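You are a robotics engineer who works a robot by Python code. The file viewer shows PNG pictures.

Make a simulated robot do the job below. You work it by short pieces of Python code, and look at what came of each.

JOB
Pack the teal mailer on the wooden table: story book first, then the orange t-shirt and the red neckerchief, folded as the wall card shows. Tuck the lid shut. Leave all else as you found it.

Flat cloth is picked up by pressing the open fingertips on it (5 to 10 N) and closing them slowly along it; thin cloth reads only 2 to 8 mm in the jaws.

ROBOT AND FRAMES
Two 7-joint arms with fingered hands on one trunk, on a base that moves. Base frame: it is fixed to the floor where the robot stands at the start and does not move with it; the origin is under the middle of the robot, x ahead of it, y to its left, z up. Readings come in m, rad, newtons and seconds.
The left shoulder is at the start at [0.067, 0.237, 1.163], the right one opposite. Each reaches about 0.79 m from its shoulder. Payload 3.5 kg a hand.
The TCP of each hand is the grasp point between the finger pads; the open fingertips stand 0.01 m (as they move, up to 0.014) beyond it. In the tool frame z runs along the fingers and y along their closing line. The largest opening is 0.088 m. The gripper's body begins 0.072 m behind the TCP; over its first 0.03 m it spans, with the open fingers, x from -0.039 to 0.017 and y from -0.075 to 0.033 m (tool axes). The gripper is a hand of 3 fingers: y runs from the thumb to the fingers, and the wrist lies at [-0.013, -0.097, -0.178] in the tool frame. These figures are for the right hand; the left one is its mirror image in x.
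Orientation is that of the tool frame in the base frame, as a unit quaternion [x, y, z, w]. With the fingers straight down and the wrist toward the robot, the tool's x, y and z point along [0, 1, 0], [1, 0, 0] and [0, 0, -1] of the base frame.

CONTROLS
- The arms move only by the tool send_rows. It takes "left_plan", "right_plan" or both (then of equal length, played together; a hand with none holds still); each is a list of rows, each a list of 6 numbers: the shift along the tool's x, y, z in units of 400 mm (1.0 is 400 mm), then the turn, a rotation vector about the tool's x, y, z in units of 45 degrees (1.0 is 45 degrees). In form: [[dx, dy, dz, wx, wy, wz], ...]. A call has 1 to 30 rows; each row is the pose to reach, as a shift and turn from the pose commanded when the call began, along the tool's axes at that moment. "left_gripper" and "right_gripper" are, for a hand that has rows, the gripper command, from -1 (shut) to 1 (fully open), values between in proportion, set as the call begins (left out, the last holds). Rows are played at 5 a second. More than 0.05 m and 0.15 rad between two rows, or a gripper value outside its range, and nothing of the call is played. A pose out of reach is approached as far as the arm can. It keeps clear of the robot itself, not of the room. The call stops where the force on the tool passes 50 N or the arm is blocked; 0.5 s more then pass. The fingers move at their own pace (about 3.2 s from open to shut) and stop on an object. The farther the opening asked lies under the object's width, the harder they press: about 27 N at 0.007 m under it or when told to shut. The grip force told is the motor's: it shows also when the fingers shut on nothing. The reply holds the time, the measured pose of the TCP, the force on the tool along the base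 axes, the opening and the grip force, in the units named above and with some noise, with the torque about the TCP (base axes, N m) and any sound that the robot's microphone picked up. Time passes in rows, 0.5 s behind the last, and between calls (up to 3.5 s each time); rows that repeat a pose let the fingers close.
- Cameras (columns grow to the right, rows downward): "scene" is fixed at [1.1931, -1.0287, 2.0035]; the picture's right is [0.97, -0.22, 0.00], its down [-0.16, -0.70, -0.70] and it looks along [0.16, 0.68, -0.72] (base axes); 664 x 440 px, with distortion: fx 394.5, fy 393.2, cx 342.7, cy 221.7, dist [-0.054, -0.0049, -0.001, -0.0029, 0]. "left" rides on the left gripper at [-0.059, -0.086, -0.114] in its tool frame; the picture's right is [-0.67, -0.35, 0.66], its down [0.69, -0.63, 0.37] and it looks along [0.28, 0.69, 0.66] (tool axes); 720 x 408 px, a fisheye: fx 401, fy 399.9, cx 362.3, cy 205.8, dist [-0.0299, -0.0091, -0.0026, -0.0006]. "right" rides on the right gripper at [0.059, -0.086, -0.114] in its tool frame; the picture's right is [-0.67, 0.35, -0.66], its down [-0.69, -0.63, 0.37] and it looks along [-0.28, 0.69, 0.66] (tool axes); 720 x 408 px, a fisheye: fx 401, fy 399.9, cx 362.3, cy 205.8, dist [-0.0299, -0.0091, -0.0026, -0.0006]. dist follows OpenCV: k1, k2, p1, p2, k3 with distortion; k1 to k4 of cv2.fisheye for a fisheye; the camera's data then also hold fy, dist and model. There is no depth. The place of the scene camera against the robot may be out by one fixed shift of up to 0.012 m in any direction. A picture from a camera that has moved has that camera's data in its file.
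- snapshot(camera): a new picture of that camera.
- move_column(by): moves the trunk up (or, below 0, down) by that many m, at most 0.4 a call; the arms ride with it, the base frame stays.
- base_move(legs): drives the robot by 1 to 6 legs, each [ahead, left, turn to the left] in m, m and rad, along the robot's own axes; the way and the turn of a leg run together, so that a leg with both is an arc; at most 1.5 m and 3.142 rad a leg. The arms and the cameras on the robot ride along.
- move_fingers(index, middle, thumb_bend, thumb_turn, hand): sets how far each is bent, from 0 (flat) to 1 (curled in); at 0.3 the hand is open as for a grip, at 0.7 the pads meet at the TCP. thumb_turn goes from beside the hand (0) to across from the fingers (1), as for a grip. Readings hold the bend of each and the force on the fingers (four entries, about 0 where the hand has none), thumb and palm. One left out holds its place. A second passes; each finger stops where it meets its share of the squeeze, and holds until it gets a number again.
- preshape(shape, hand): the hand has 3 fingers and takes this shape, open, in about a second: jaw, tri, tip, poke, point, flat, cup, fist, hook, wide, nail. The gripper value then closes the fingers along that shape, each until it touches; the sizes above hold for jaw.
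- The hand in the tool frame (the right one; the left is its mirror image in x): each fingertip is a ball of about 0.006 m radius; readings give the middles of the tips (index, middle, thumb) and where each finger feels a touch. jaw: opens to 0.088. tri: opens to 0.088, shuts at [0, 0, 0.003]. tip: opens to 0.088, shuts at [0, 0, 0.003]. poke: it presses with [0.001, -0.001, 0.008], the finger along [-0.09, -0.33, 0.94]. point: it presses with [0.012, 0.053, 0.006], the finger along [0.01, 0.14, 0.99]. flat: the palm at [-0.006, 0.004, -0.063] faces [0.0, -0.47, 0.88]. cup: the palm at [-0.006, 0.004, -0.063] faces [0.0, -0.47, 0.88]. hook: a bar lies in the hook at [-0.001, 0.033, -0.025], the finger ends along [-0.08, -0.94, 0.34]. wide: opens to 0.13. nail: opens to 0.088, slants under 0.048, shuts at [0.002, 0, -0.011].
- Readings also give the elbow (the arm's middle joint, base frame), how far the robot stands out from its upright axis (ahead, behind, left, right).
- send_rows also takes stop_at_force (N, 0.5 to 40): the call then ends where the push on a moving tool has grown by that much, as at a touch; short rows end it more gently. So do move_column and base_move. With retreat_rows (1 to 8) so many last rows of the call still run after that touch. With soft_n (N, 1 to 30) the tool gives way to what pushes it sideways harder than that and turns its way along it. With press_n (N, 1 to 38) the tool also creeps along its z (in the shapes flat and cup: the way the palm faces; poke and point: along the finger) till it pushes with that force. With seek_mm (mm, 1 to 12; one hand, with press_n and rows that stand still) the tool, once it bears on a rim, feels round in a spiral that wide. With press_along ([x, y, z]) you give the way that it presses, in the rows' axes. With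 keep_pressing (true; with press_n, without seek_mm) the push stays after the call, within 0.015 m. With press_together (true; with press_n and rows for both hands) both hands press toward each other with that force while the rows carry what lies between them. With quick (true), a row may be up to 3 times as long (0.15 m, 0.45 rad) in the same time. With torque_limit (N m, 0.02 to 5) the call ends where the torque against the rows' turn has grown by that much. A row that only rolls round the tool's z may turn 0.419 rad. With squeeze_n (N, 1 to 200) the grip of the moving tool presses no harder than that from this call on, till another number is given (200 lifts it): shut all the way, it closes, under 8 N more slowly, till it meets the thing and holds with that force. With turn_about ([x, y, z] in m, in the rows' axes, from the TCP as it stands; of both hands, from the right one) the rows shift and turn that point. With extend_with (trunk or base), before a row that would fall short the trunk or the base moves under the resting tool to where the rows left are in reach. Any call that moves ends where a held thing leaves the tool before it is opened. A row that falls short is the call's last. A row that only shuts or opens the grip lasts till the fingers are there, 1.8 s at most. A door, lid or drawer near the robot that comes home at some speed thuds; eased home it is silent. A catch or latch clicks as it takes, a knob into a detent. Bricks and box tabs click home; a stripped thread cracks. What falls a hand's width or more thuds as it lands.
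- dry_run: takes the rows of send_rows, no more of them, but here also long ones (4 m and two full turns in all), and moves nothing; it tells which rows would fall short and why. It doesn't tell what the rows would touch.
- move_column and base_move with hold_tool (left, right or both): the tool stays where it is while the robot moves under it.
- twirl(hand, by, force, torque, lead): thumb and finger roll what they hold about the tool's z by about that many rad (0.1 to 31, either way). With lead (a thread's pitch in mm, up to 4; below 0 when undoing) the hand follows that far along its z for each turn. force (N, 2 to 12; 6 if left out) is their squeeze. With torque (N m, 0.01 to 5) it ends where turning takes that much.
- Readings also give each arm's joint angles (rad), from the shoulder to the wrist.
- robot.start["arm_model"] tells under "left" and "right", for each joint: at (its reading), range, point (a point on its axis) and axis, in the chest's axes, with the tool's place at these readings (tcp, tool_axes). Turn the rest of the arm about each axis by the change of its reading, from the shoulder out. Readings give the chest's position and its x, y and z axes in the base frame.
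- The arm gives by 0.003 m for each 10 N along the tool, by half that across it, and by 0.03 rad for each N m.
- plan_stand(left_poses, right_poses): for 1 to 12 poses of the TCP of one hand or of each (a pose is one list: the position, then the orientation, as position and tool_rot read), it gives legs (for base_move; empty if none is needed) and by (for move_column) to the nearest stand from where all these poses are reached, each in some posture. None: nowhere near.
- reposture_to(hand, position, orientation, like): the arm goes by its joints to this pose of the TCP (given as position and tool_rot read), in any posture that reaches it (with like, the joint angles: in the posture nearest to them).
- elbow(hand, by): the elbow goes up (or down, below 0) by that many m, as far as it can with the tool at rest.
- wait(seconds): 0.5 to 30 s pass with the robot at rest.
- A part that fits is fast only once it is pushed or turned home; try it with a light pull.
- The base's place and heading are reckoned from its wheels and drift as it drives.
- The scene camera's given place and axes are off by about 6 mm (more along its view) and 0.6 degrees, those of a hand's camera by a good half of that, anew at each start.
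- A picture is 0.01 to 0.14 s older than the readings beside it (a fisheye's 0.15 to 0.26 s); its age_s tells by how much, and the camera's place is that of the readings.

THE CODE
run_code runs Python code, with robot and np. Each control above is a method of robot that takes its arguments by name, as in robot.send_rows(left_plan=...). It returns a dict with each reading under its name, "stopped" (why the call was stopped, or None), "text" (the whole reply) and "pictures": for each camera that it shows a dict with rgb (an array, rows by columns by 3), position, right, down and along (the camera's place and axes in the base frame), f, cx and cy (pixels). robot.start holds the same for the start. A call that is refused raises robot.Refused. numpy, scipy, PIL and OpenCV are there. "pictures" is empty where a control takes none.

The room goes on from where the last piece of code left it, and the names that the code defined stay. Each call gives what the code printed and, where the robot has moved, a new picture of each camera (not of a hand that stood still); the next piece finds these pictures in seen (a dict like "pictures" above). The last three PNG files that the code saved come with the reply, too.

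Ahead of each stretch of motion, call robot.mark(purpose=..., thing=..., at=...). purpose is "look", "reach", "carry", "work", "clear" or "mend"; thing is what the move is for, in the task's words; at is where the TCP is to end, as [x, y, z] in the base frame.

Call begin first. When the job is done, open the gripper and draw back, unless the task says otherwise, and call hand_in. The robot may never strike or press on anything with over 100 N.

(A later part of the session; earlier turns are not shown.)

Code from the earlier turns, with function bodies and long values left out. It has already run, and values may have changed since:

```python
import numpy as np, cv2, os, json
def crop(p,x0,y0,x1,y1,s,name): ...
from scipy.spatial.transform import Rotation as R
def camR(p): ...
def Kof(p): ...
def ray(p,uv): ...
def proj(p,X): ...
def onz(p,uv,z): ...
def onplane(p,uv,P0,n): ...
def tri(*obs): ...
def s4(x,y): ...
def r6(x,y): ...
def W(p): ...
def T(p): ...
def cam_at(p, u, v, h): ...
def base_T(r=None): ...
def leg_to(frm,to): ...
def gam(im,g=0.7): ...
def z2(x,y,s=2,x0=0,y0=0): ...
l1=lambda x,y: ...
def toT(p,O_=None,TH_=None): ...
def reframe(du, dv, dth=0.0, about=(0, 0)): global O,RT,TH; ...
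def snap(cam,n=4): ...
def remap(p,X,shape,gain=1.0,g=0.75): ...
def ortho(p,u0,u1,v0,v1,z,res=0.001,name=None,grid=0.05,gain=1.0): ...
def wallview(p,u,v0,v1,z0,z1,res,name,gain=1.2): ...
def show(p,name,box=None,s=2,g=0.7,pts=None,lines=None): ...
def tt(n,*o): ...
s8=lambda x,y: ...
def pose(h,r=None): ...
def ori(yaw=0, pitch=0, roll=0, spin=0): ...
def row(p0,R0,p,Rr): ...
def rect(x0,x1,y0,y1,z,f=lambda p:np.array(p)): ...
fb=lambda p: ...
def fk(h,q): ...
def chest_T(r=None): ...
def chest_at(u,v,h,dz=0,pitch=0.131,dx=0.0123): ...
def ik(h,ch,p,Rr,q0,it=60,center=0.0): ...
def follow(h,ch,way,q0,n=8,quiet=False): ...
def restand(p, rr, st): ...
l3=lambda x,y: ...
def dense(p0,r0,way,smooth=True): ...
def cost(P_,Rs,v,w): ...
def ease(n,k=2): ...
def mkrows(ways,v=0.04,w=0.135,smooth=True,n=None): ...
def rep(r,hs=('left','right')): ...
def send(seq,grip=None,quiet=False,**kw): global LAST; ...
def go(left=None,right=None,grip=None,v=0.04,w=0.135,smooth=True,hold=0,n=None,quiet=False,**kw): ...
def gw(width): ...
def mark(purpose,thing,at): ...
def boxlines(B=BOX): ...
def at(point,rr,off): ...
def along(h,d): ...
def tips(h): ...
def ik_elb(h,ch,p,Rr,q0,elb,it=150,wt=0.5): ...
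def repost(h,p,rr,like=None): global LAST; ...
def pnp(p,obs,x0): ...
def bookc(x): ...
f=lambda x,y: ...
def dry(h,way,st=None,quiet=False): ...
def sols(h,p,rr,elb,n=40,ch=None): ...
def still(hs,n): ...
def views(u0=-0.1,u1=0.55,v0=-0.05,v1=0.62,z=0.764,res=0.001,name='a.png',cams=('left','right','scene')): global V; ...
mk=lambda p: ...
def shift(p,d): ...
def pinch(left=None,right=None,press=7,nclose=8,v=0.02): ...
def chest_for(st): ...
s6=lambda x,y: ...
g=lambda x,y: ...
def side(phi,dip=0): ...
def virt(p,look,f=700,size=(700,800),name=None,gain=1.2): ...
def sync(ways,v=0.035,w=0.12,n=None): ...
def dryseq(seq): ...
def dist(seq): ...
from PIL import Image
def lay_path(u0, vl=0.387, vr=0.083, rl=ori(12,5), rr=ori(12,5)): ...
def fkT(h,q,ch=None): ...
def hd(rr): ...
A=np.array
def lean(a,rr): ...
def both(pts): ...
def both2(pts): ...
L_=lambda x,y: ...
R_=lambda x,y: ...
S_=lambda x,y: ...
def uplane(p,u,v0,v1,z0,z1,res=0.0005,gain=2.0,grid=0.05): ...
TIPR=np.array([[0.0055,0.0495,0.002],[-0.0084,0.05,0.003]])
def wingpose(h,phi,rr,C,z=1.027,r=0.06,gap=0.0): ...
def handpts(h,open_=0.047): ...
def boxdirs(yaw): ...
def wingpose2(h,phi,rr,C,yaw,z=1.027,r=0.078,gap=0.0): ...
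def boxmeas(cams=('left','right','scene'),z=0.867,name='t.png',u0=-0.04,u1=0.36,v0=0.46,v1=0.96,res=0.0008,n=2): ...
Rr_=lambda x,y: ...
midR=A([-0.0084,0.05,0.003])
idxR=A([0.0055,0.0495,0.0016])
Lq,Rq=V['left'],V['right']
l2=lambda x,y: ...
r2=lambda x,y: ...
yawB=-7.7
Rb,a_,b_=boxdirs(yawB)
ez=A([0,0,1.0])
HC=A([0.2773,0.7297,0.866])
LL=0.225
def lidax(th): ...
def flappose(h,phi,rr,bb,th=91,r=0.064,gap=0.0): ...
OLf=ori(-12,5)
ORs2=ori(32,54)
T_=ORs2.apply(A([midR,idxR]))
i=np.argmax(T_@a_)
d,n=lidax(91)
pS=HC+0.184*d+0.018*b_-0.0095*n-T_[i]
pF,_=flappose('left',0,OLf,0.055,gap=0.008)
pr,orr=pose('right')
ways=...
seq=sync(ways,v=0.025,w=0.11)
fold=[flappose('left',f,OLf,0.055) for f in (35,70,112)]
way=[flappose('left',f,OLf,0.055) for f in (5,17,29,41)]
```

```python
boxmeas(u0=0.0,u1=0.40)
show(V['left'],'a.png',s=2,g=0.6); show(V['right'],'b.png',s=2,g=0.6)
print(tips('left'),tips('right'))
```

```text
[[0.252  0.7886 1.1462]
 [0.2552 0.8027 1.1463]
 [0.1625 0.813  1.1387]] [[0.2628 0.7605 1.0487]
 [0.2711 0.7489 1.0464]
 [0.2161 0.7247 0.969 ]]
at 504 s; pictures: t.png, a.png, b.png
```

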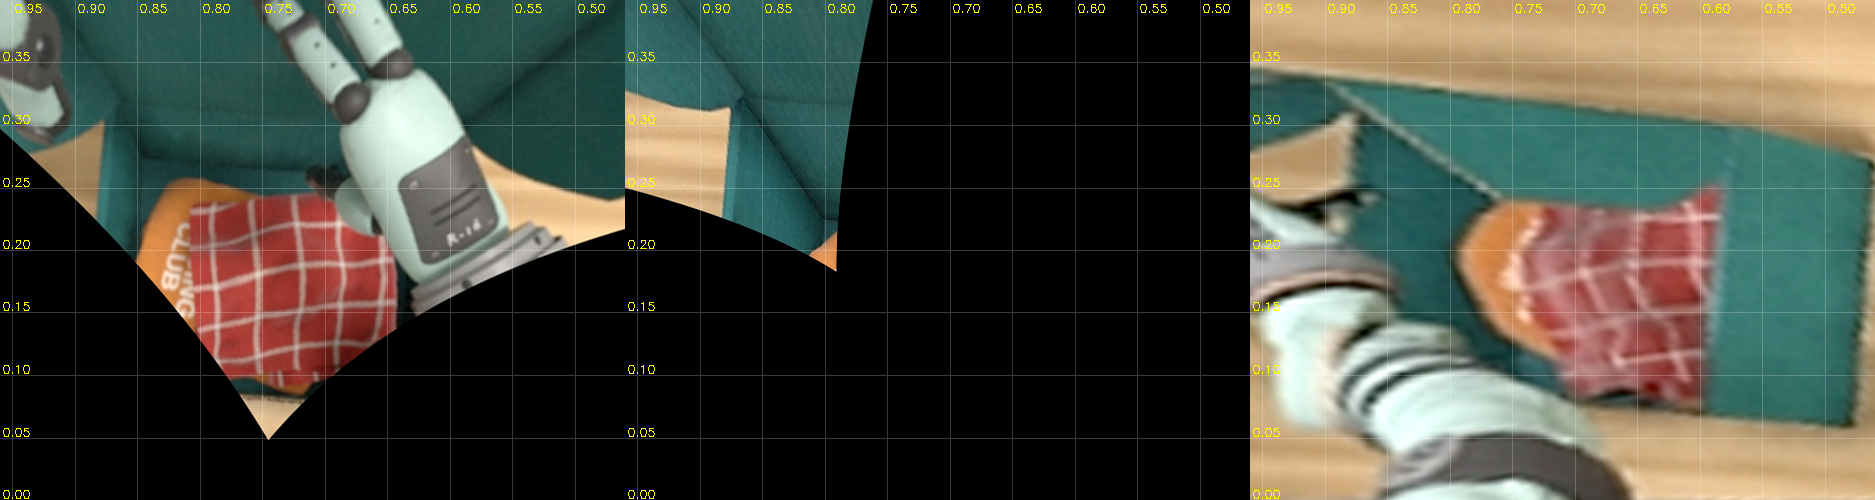

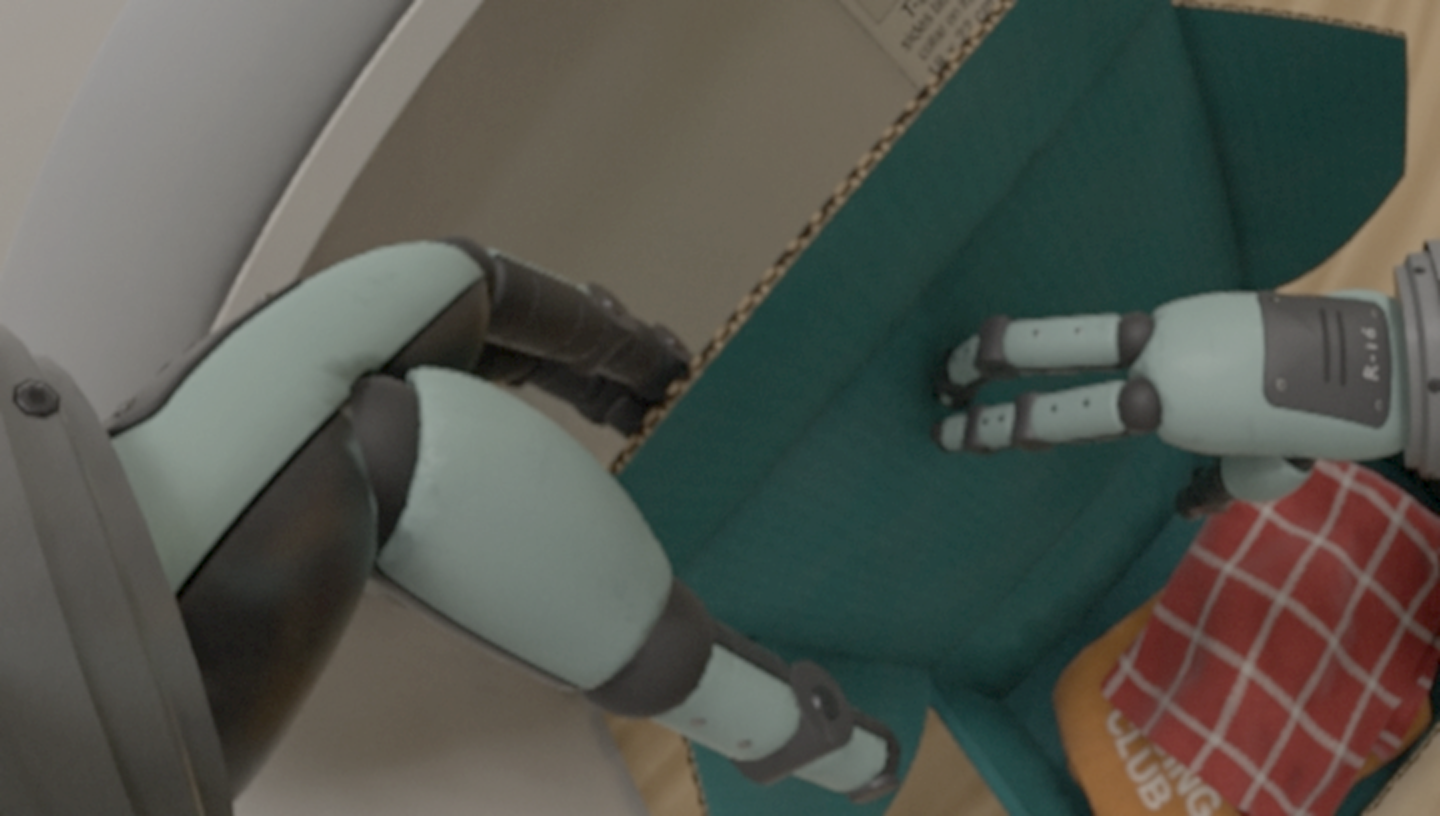

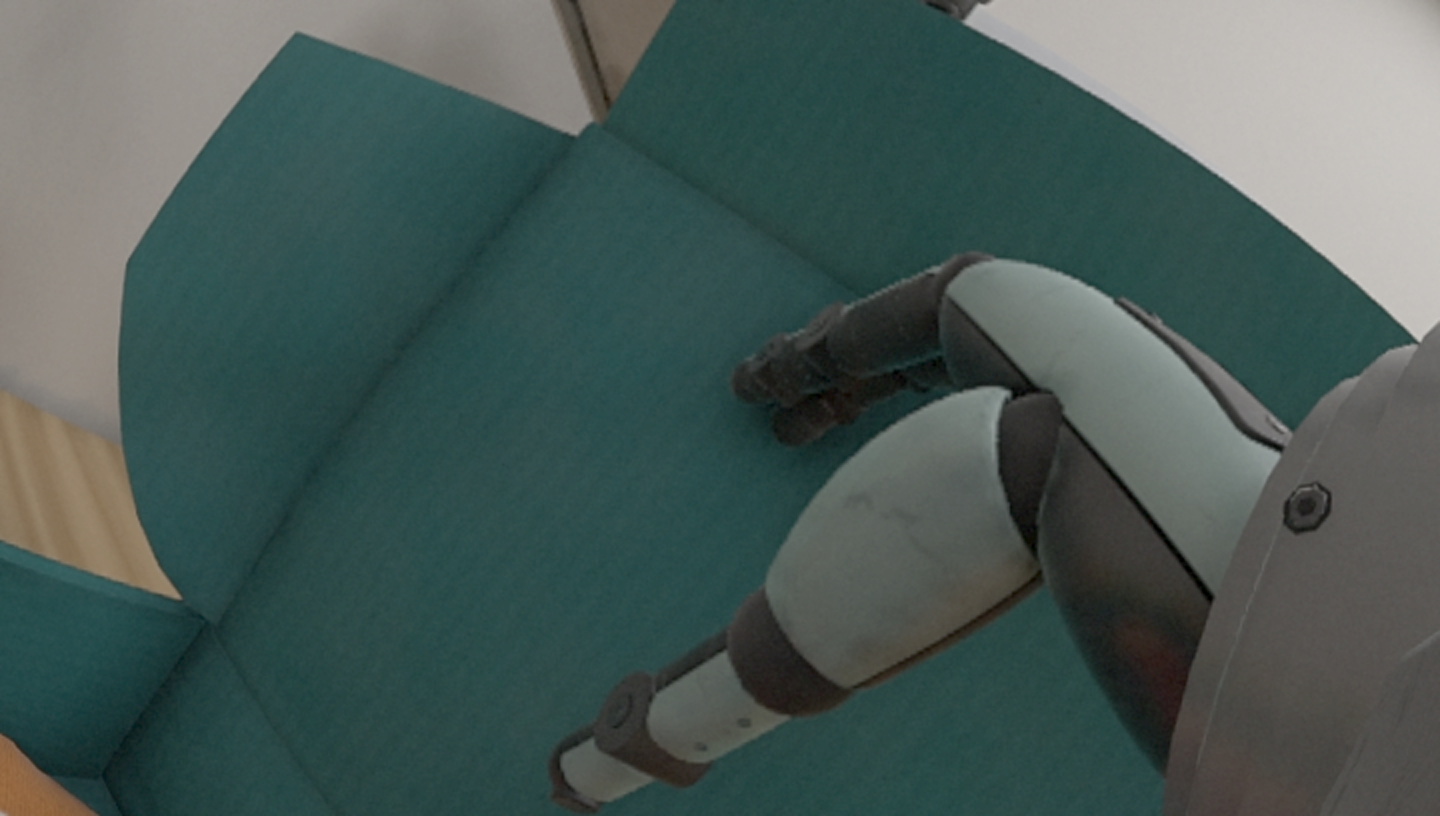

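```python
yawB=-4.5; Rb,a_,b_=boxdirs(yawB); HC=A([0.311,0.730,0.866]); TH_=79.7
print(flappose('left',18,OLf,0.055,th=TH_)[0],pose('left')[0])
way=[flappose('left',f,OLf,0.055,th=TH_,r=rr_) for f,rr_ in ((28,0.0625),(38,0.062),(48,0.063),(57,0.064))]
if dry('left',way):
    mark('work','mailer front flap',way[-1][0])
    r=go(left=way,v=0.007,hold=1)
    print(r['left_finger forces'],r['right_finger forces'],r.get('sound'))
    boxmeas(u0=0.0,u1=0.40); show(V['scene'],'s.png',box=(470,100,620,260),s=6,g=0.6)
    print(tips('left'))
```

```text
[0.2056 0.8054 1.1457] [0.2081 0.8035 1.1448]
['every row is in reach']
left p [0.1725 0.808  1.1181] z [ 0.09 -0.02 -1.  ] F [ 3.9 -0.6  4.4] w 0.0795 g 0.1 ff [4.0, 0.7, 0.0, 0.0, 0.1, 0.0] elb [-0.15  1.02  1.36] q [ 0.62  1.59 -0.81  2.22  1.17 -0.92  1.12]
[4.0, 0.7, 0.0, 0.0, 0.1, 0.0] [0.1, 6.6, 0.1, 0.0, 0.0, 0.0] None
[[0.2161 0.7939 1.1199]
 [0.2196 0.8072 1.1194]
 [0.1268 0.8175 1.1121]]
at 507 s; pictures: scene, left, t.png, s.png
```

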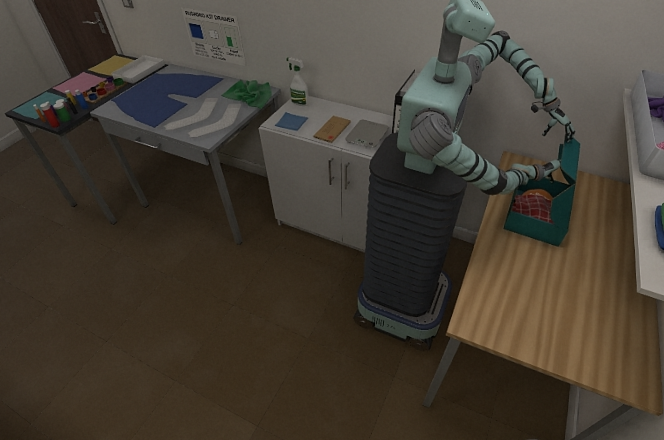

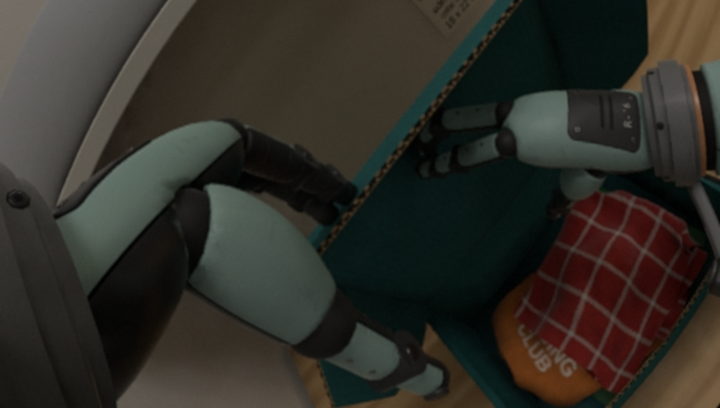

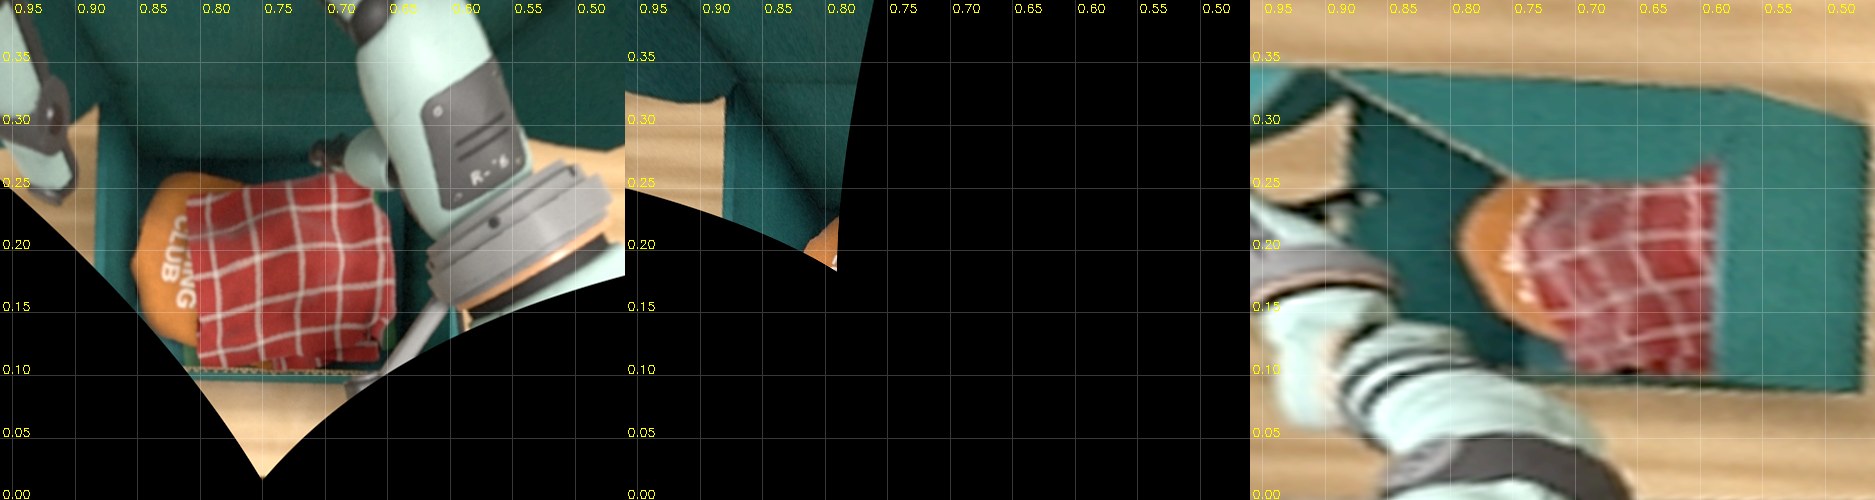

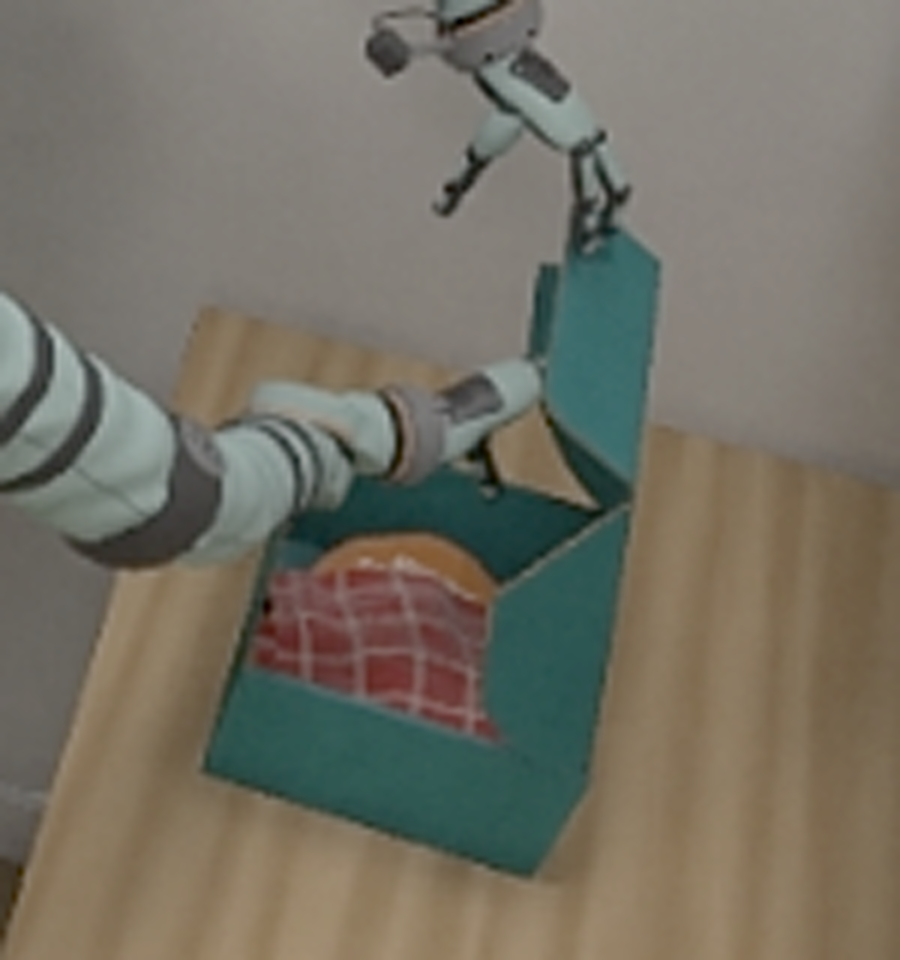

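```python
yawB=-1.5; Rb,a_,b_=boxdirs(yawB); HC=A([0.331,0.732,0.866]); TH_=73.7
print(flappose('left',45,OLf,0.062,th=TH_)[0],pose('left')[0])
pr,orr=pose('right'); d,n=lidax(TH_)
def flapseq(dz=0):
    Z=A([0,0,dz])
    wl=[flappose('left',f,OLf,0.062,th=th_,r=rr_) for f,rr_,th_ in ((55,0.064,74),(66,0.064,75),(78,0.064,76),(92,0.064,77),(106,0.064,78))]
    wr=[(pr-s_*d+k*n,orr) for s_,k in ((0.018,0.001),(0.036,0.0025),(0.054,0.005),(0.07,0.006),(0.085,0.004))]
    return {'left':[(p+Z,o) for p,o in wl],'right':[(p+Z,o) for p,o in wr]}
for dz in (0.0,0.08,0.13):
    W_=flapseq(dz)
    W_['left']=[(pose('left')[0]+A([0,0,dz]),OLf)]+W_['left']; W_['right']=[(pr+A([0,0,dz]),orr)]+W_['right']
    print(dz,dry(W_,None,quiet=True))
print([np.round(p,3) for p,_ in flapseq()['left']],[np.round(p,3) for p,_ in flapseq()['right']])
```

```text
[0.1704 0.8127 1.1183] [0.1725 0.808  1.1181]
["right hand would fall short: row 2, 3, 4, 5, 6 (row 2: the arm would meet the robot's body; short by 0.005 m and 0.0 rad; the last pose is in reach with the trunk moved by -0.15 m; with extend_with the robot looks for a place from which the rows are in reach)"]
0.0 False
0.08 True
0.13 True
[array([0.166, 0.813, 1.109]), array([0.162, 0.799, 1.101]), array([0.163, 0.799, 1.09 ]), array([0.167, 0.799, 1.076]), array([0.174, 0.799, 1.063])] [array([0.246, 0.739, 0.993]), array([0.253, 0.739, 0.976]), array([0.26 , 0.739, 0.96 ]), array([0.266, 0.739, 0.944]), array([0.268, 0.739, 0.93 ])]
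at 507 s; pictures: scene
```

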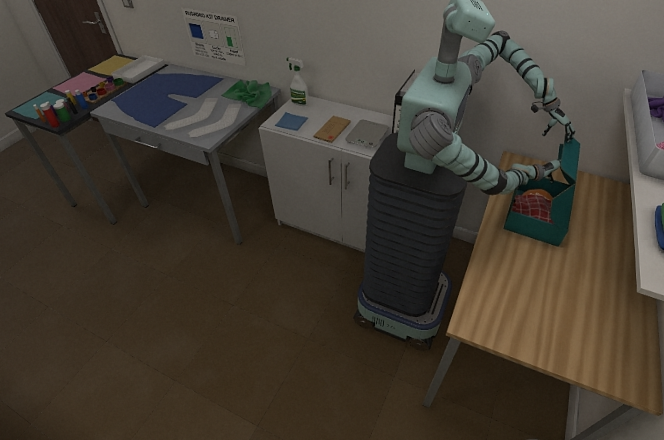

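```python
def flappose(h,phi,rr,bb,th=91,r=0.064,gap=0.0):
    d,n=lidax(th); f=np.radians(phi); e=np.cos(f)*d-np.sin(f)*n; m=np.sin(f)*d+np.cos(f)*n
    T_=rr.apply(TIPR*A([1 if h=='right' else -1,1,1])); c=T_.mean(0); off=max(-(T_-c)@m)
    return (HC+LL*d+bb*b_+r*e+(0.009+gap+off)*m-c,rr)
mark('work','mailer front flap',A([0.165,0.808,1.09]))
LAST=robot.move_column(by=-0.12,hold_tool='both'); rep(LAST); print(LAST['stopped'])
if not LAST['stopped']:
    pr,orr=pose('right')
    wl=[flappose('left',f,OLf,0.066,th=th_,r=rr_) for f,rr_,th_ in ((55,0.065,74),(66,0.065,75),(78,0.065,76))]
    wr=[(pr-s_*d+k*n,orr) for s_,k in ((0.018,0.001),(0.036,0.0025),(0.054,0.005))]
    print([np.round(p,3) for p,_ in wl])
    seq=sync({'left':wl,'right':wr},v=0.008)
    if dryseq(seq) is True:
        r=send(seq)
        boxmeas(u0=0.0,u1=0.40); show(V['scene'],'s.png',box=(470,100,620,260),s=6,g=0.6)
        print(tips('left'),tips('right'))
```

```text
left p [0.1716 0.8085 1.1191] z [ 0.09 -0.02 -1.  ] F [2.1 0.7 5.7] w 0.0792 g 0.1 ff [2.5, 1.4, 0.0, 0.1, 0.0, 0.0] elb [-0.17  1.01  1.31] q [ 0.89  1.87 -0.68  2.29  1.68 -1.02  1.  ]
right p [0.2415 0.7383 1.0118] z [ 0.69  0.43 -0.58] F [-3.6 -1.2 -1. ] w 0.0876 g 0.2 ff [0.0, 2.8, 0.0, 0.0, 0.0, 0.0] elb [0.04 0.33 1.06] q [ 1.11 -0.02 -1.28  1.36 -0.33 -1.14  1.9 ]
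None
[array([0.163, 0.81 , 1.11 ]), array([0.163, 0.81 , 1.101]), array([0.164, 0.81 , 1.09 ])]
['every row is in reach']
left p [0.1641 0.8093 1.0897] z [ 0.09 -0.02 -1.  ] F [1.1 0.4 3.2] w 0.0777 g 0.0 ff [0.0, 3.9, 0.0, 0.1, 0.0, 0.1] elb [-0.17  1.02  1.31] q [ 0.82  1.88 -0.72  2.33  1.54 -0.92  1.04]
right p [0.2602 0.7383 0.9621] z [ 0.69  0.43 -0.58] F [-4.4 -1.4  3.3] w 0.087 g 0.0 ff [0.0, 4.3, 0.0, 0.1, 0.1, 0.1] elb [0.05 0.35 1.08] q [ 1.2  -0.05 -1.49  1.15 -0.36 -1.14  2.22]
[[0.2064 0.7961 1.0915]
 [0.2108 0.8099 1.0906]
 [0.1184 0.8188 1.0838]] [[0.2827 0.7588 1.0006]
 [0.2921 0.7471 1.0005]
 [0.2363 0.7234 0.9206]]
at 512 s; pictures: scene, right, left, t.png, s.png
```

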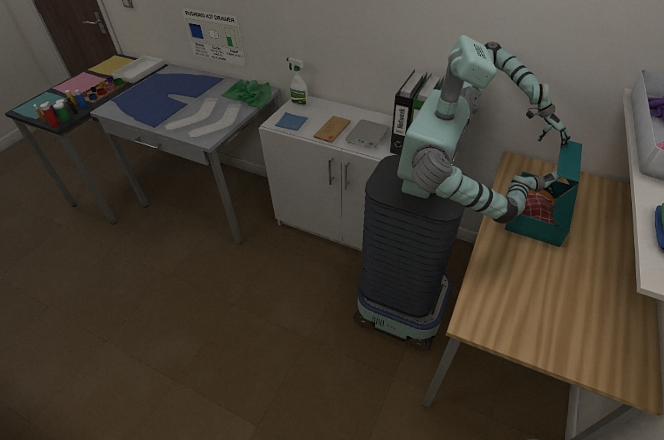

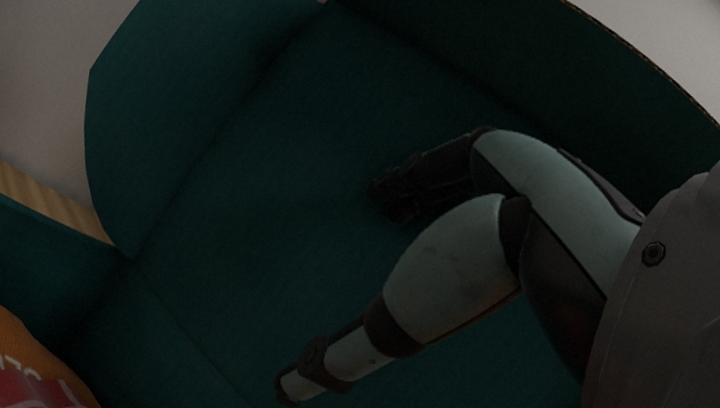

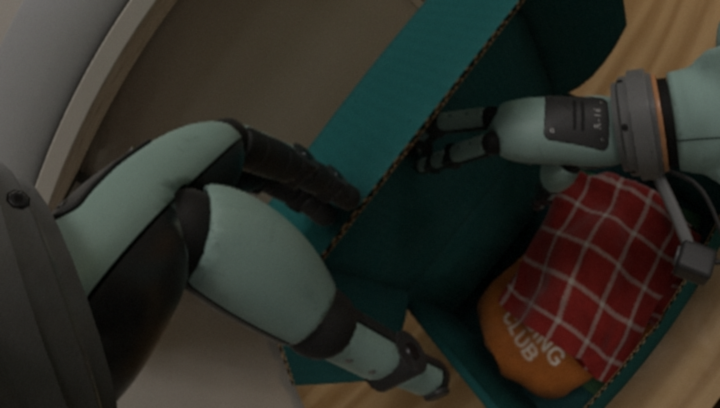

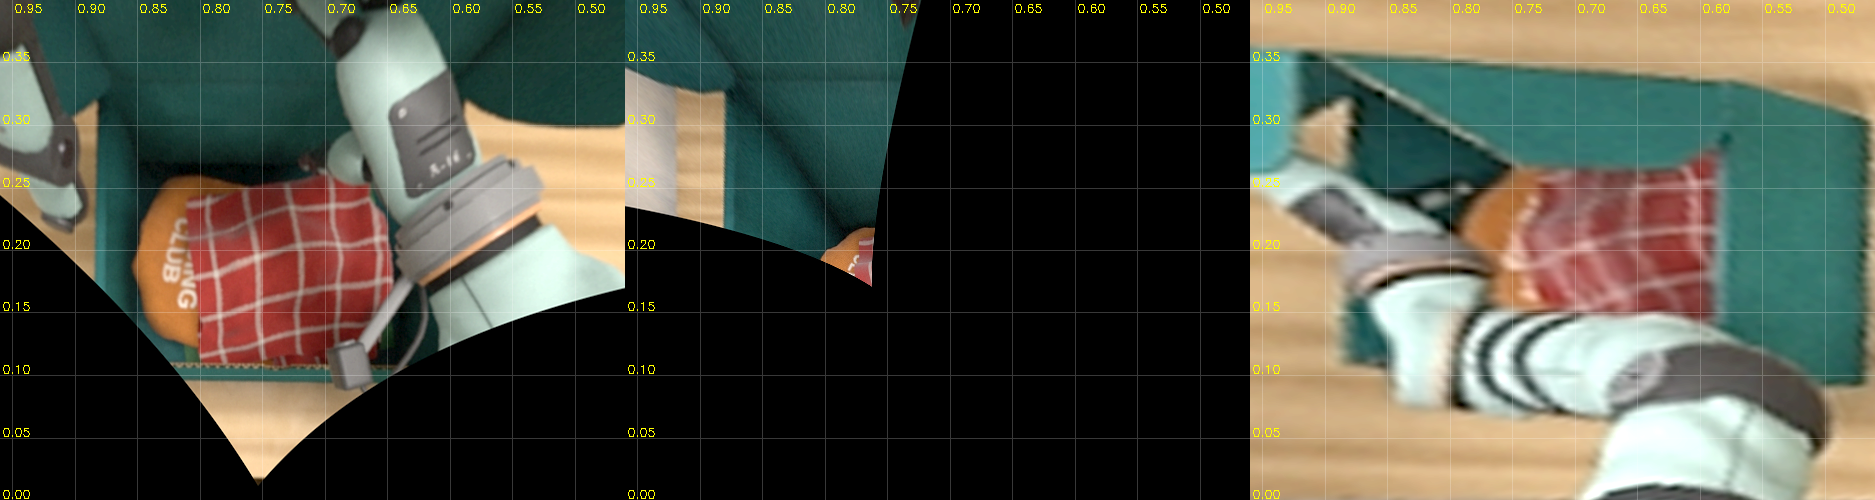

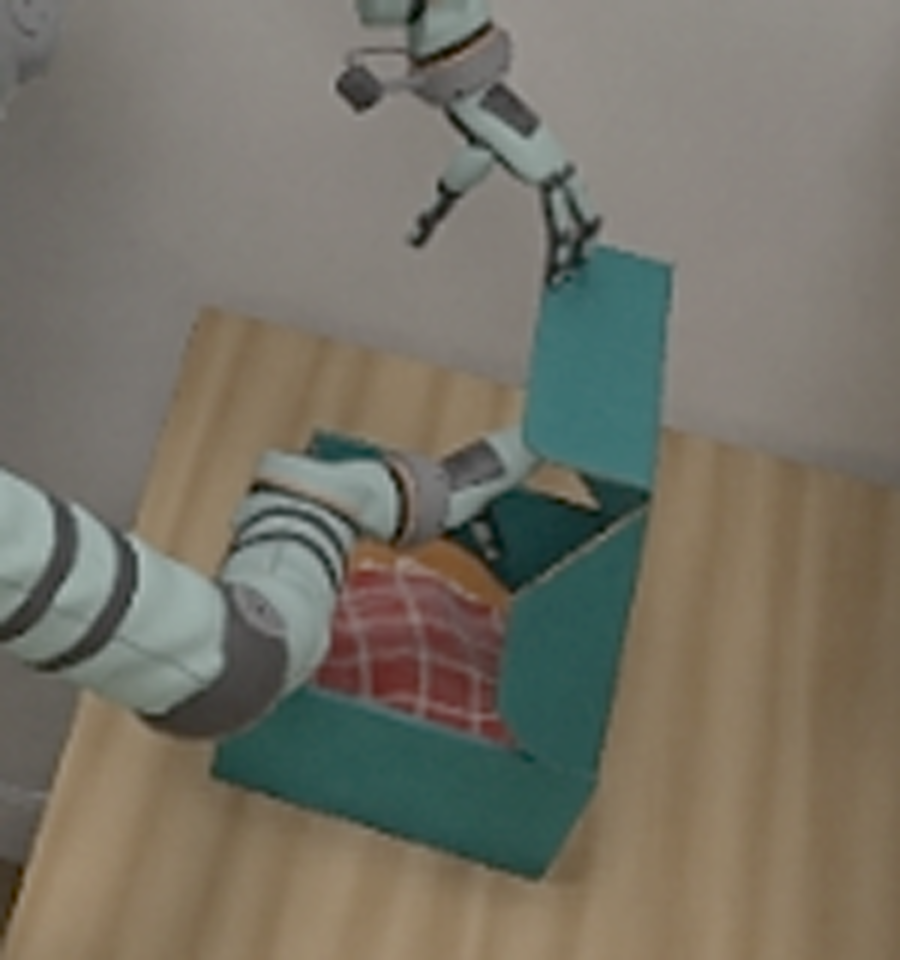

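```python
yawB=-0.5; Rb,a_,b_=boxdirs(yawB); HC=A([0.336,0.733,0.866]); d,n=lidax(75.2)
pr,orr=pose('right')
wl=[flappose('left',f,OLf,0.069,th=th_,r=rr_) for f,rr_,th_ in ((88,0.067,75.5),(97,0.066,76.5),(106,0.065,77.5),(115,0.064,78.5))]
wr=[(pr-s_*d+k*n,orr) for s_,k in ((0.014,0.0005),(0.026,-0.002),(0.034,-0.012),(0.038,-0.03))]
print(pose('left')[0],[np.round(p,3) for p,_ in wl],[np.round(p,3) for p,_ in wr])
seq=sync({'left':wl,'right':wr},v=0.008)
if dryseq(seq) is True:
    mark('work','mailer front flap',wl[-1][0])
    r=send(seq)
    boxmeas(u0=0.0,u1=0.40); show(V['scene'],'s.png',box=(470,100,620,260),s=6,g=0.6)
    print(tips('left'),tips('right'))
```

```text
[0.1641 0.8093 1.0897] [array([0.164, 0.812, 1.077]), array([0.17 , 0.812, 1.069]), array([0.177, 0.812, 1.062]), array([0.185, 0.812, 1.055])] [array([0.264, 0.738, 0.949]), array([0.265, 0.738, 0.936]), array([0.257, 0.738, 0.926]), array([0.241, 0.738, 0.918])]
['every row is in reach']
left p [0.1844 0.8118 1.0536] z [ 0.08 -0.02 -1.  ] F [ 0.1 -0.8  3.8] w 0.0789 g 0.1 ff [0.0, 2.5, 0.1, 0.1, 0.0, 0.1] elb [-0.15  1.02  1.28] q [ 0.78  1.76 -0.76  2.26  1.42 -0.92  1.04]
right p [0.2424 0.7382 0.9161] z [ 0.69  0.43 -0.59] F [ 1.7 -0.7 -0.2] w 0.0876 g 0.0 ff [0.0, 0.0, 0.1, 0.0, 0.0, 0.0] elb [0.03 0.36 1.05] q [ 1.11 -0.1  -1.53  1.06 -0.48 -1.14  2.29]
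[[0.2283 0.7974 1.0545]
 [0.2315 0.8102 1.0544]
 [0.1387 0.8218 1.0479]] [[0.2652 0.7587 0.9544]
 [0.275  0.7476 0.9545]
 [0.2182 0.7233 0.8748]]
at 515 s; pictures: scene, right, left, t.png, s.png
```

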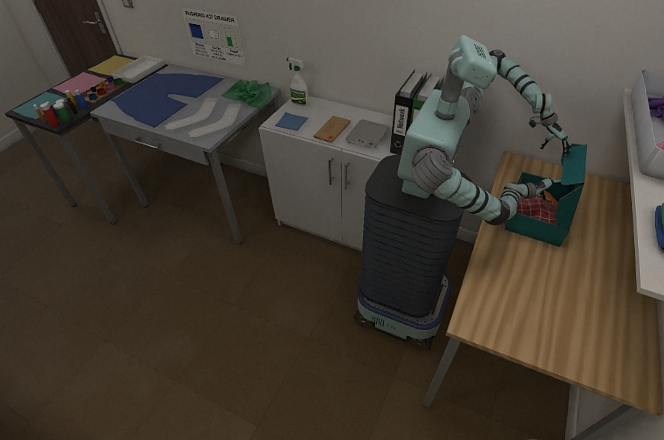

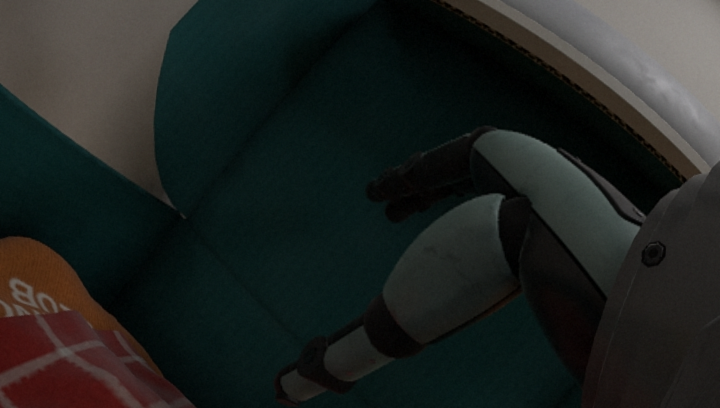

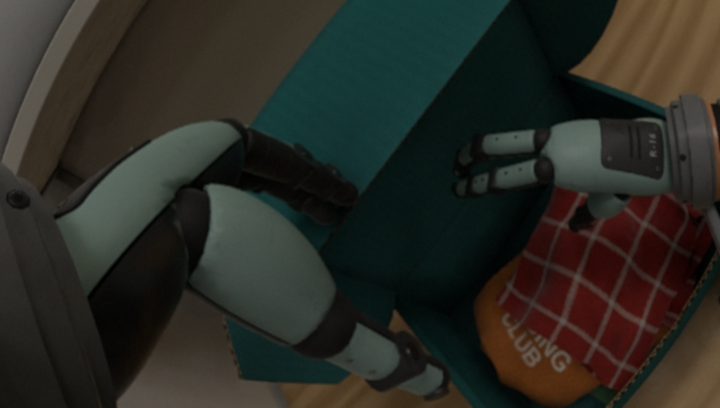

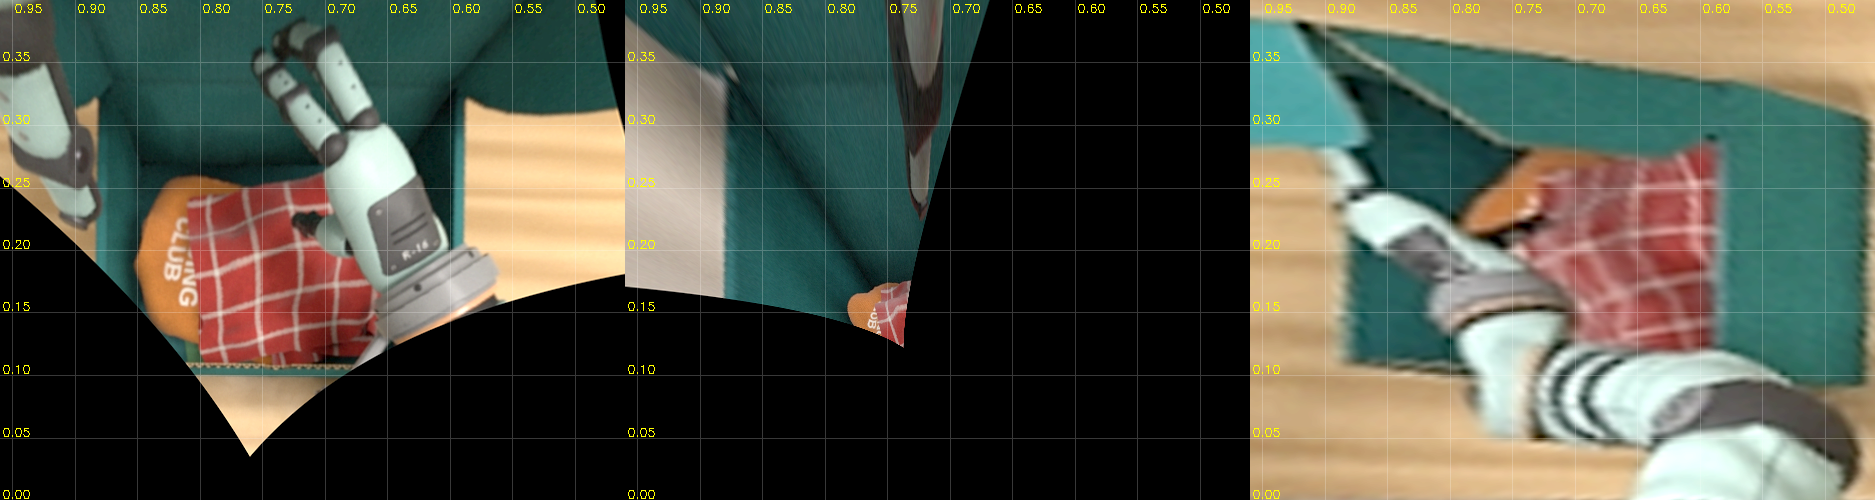

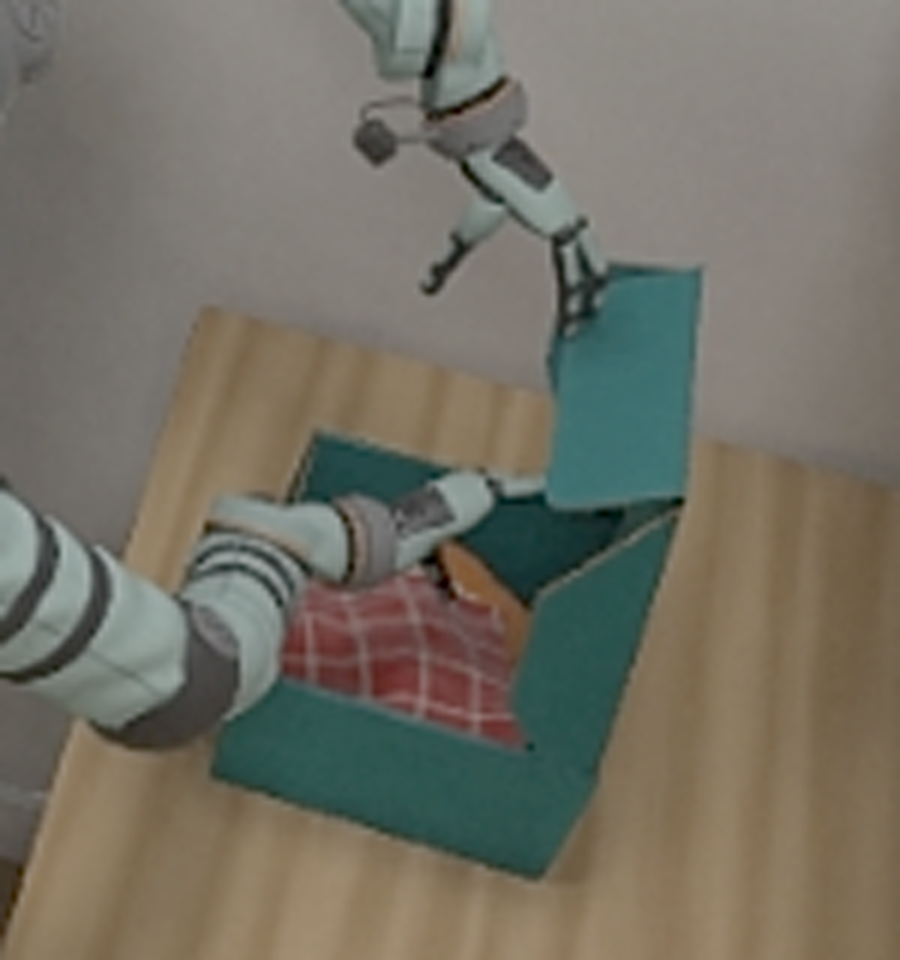

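```python
from scipy.optimize import least_squares
def wingpt(side_,s,w,phi,th):
    d,n=lidax(th); sg=1 if side_=='left' else -1; f=np.radians(phi)
    return HC+sg*0.1355*b_+s*d+w*(sg*np.cos(f)*b_-np.sin(f)*n)
Sq=V['scene']; Sq2=dict(Sq); Sq2['position']=Sq['position']+A([-0.004,0.006,0])
sp=lambda x,y:A([470+x/6-0.42,100+y/6-0.42])
obsR=[(Sq2,sp(535,598),('right',0.188,0.093)),(Sq2,sp(511,700),('right',0.10,0.093)),(Sq2,sp(683,503),('right',0.225,0.0))]
def res(x): return np.concatenate([proj(p,wingpt(*k,x[0],x[1])[None])[0]-uv for p,uv,k in obsR])
o=least_squares(res,[45,80]); print(o.x,o.fun.round(1))
obsR=[(V['left'],A([240,379]),('left',0.188,0.093)),(V['right'],A([170,34]),('left',0.10,0.093))]
o=least_squares(res,[60,80]); print(o.x,o.fun.round(1))
```

```text
[48.1219 79.4213] [ 0.6 -0.9  0.2 -0.1 -0.7 -0.2]
[52.5821 79.7998] [-0.6  1.6  1.  -8.9]
at 515 s; pictures: none, as the robot has not moved
```

```python
IDX={'right':A([0.0055,0.0495,0.0016]),'left':A([-0.0055,0.0495,0.0016])}
OW={'right':R.from_euler('x',30,degrees=True)*ori(6,0),'left':R.from_euler('x',-30,degrees=True)*ori(-6,0)}
def wp(h,phi,th,s=0.165,w=0.064,gap=0.0,rr=None):
    rr=rr or OW[h]; d,n=lidax(th); sg=1 if h=='left' else -1; f=np.radians(phi)
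    m=sg*np.sin(f)*b_+np.cos(f)*n
    return (wingpt(h,s,w,phi,th)+(0.0075+gap)*m-rr.apply(IDX[h]),rr)
preR=wp('right',48,88,gap=0.018); preL=wp('left',54,88,gap=0.018); print(preR[0],preL[0])
wr=[(A([0.175,0.665,0.945]),ori(28,36)),(A([0.15,0.54,0.99]),R.from_euler('x',14,degrees=True)*ori(18,16)),(A([0.20,0.475,1.025]),R.from_euler('x',26,degrees=True)*ori(8,4)),(preR[0]+A([0,-0.035,0.003]),OW['right']),preR]
wl=[(A([0.172,0.815,1.095]),OLf),(A([0.17,0.90,1.125]),R.from_euler('x',-12,degrees=True)*ori(-10,3)),(A([0.215,0.975,1.075]),R.from_euler('x',-25,degrees=True)*ori(-7,1)),(preL[0]+A([0,0.025,0.008]),OW['left']),preL]
arc={h:[wp(h,98,th) for th in (88,70,50,30)] for h in ('left','right')}
print([np.round(p,3) for p,_ in arc['left']],[np.round(p,3) for p,_ in arc['right']])
print(dry({'left':wl+arc['left'],'right':wr+arc['right']},None))
for h,w_ in (('left',wl),('right',wr)):
    follow(h,chest_T(),w_+arc[h],A(LAST[h+'_joint angles']))
```

```text
[0.2494 0.526  1.0259] [0.2465 0.9371 1.0257]
[array([0.218, 0.878, 1.025]), array([0.172, 0.878, 0.995]), array([0.133, 0.878, 0.947]), array([0.113, 0.879, 0.889])] [array([0.216, 0.59 , 1.025]), array([0.169, 0.59 , 0.995]), array([0.131, 0.59 , 0.947]), array([0.111, 0.59 , 0.889])]
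['every row is in reach']
True
[0.172 0.815 1.095] q [ 0.83  1.85 -0.72  2.28  1.58 -0.94  0.99] err 0.000 elb [-0.17  1.02  1.3 ] wr [0.06 0.85 1.26]
[0.17  0.9   1.125] q [ 0.84  2.07 -0.89  2.    2.34 -0.69  0.19] err 0.000 elb [-0.21  1.    1.34] wr [0.07 0.97 1.29]
[0.215 0.975 1.075] q [ 0.83  1.82 -1.02  1.5   2.8  -0.88 -0.21] err 0.000 elb [-0.16  1.02  1.29] wr [0.12 1.07 1.22]
[0.247 0.962 1.034] q [ 0.84  1.64 -1.03  1.36  2.8  -0.9  -0.2 ] err 0.000 elb [-0.12  1.02  1.25] wr [0.15 1.07 1.18]
[0.247 0.937 1.026] q [ 0.84  1.64 -1.05  1.45  2.74 -0.8  -0.17] err 0.000 elb [-0.12  1.02  1.25] wr [0.15 1.05 1.17]
[0.218 0.878 1.025] q [ 0.85  1.74 -1.1   1.76  2.55 -0.56 -0.04] err 0.000 elb [-0.14  1.02  1.27] wr [0.12 0.99 1.17]
[0.172 0.878 0.995] q [ 0.67  1.84 -1.09  1.9   2.74 -0.41 -0.34] err 0.000 elb [-0.17  1.02  1.28] wr [0.08 0.99 1.14]
[0.133 0.878 0.947] q [ 0.05  1.79 -0.58  1.93  2.83 -0.32 -0.59] err 0.001 elb [-0.19  1.03  1.26] wr [0.04 0.99 1.09]
[0.113 0.879 0.889] q [-0.02  1.64 -0.6   1.88  2.78 -0.27 -0.71] err 0.000 elb [-0.2   1.03  1.22] wr [0.02 0.99 1.03]
[0.175 0.665 0.945] q [ 1.    0.14 -1.36  1.72  0.1  -1.49  1.84] err 0.000 elb [0.04 0.28 1.03] wr [0.02 0.57 1.03]
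[0.15 0.54 0.99] q [ 0.82  0.43 -1.04  2.22  0.6  -1.77  1.84] err 0.000 elb [0.01 0.18 1.02] wr [0.02 0.45 1.12]
[0.2   0.475 1.025] q [ 0.83  0.64 -0.74  2.17  1.02 -1.63  1.81] err 0.000 elb [0.02 0.12 1.05] wr [0.09 0.38 1.17]
[0.249 0.491 1.029] q [ 0.92  0.58 -0.71  1.93  1.1  -1.49  1.69] err 0.000 elb [0.04 0.14 1.07] wr [0.15 0.38 1.17]
[0.249 0.526 1.026] q [ 0.96  0.49 -0.75  1.87  1.05 -1.51  1.73] err 0.000 elb [0.05 0.17 1.06] wr [0.15 0.42 1.17]
[0.216 0.59  1.025] q [ 1.    0.32 -0.84  1.86  0.96 -1.63  1.9 ] err 0.000 elb [0.05 0.22 1.06] wr [0.12 0.48 1.17]
[0.169 0.59  0.995] q [ 0.9   0.32 -0.92  1.99  0.87 -1.69  1.99] err 0.000 elb [0.03 0.22 1.03] wr [0.07 0.48 1.14]
[0.131 0.59  0.947] q [ 0.77  0.32 -1.03  2.05  0.7  -1.65  2.03] err 0.000 elb [0.   0.21 1.  ] wr [0.04 0.48 1.09]
[0.111 0.59  0.889] q [ 0.68  0.33 -1.15  1.99  0.5  -1.49  2.03] err 0.000 elb [-0.02  0.2   0.98] wr [0.02 0.48 1.03]
at 515 s; pictures: scene
```

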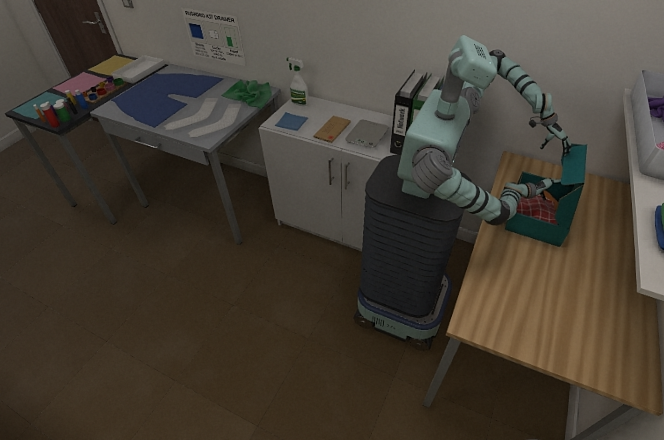

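```python
OW['left']=R.from_euler('x',-26,degrees=True)*ori(-6,0)
preR=wp('right',48,88,gap=0.02); preL=wp('left',54,88,gap=0.02)
wr=[(A([0.175,0.665,0.945]),ori(28,36)),(A([0.15,0.54,0.99]),R.from_euler('x',14,degrees=True)*ori(18,16)),(A([0.20,0.48,1.025]),R.from_euler('x',26,degrees=True)*ori(8,4)),(preR[0]+A([-0.003,-0.03,0.003]),OW['right']),preR]
wl=[(A([0.178,0.813,1.105]),OLf),(A([0.175,0.89,1.135]),R.from_euler('x',-10,degrees=True)*ori(-10,3)),(A([0.215,0.965,1.085]),R.from_euler('x',-21,degrees=True)*ori(-7,1)),(preL[0]+A([0,0.02,0.012]),OW['left']),preL]
seq=sync({'left':wl,'right':wr},v=0.022,w=0.1)
print(len(seq['left']))
if dryseq(seq) is True:
    mark('reach','mailer wings',preL[0])
    r=send(seq)
    boxmeas(u0=0.0,u1=0.40); show(V['scene'],'s.png',box=(470,100,620,260),s=6,g=0.6)
    Image.fromarray(np.vstack([gam(V['left']['rgb']),gam(V['right']['rgb'])]).astype(np.uint8)).resize((1440,1632),Image.LANCZOS).save('h.png')
```

```text
22
['every row is in reach']
left p [0.2473 0.939  1.0246] z [-0.   -0.44 -0.9 ] F [-0.7 -0.7  2.4] w 0.0786 g 0.0 ff [0.0, 0.1, 0.0, 0.1, 0.0, 0.0] elb [-0.13  1.02  1.25] q [ 0.8   1.66 -0.99  1.5   2.6  -0.78 -0.09]
right p [0.2518 0.5243 1.0257] z [-0.    0.5  -0.87] F [ 1.  -2.5 -1.3] w 0.0876 g 0.1 ff [0.0, 0.0, 0.0, 0.0, 0.0, 0.1] elb [0.05 0.17 1.07] q [ 0.96  0.5  -0.76  1.88  1.06 -1.51  1.74]
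at 520 s; pictures: scene, right, left, t.png, s.png, h.png
```

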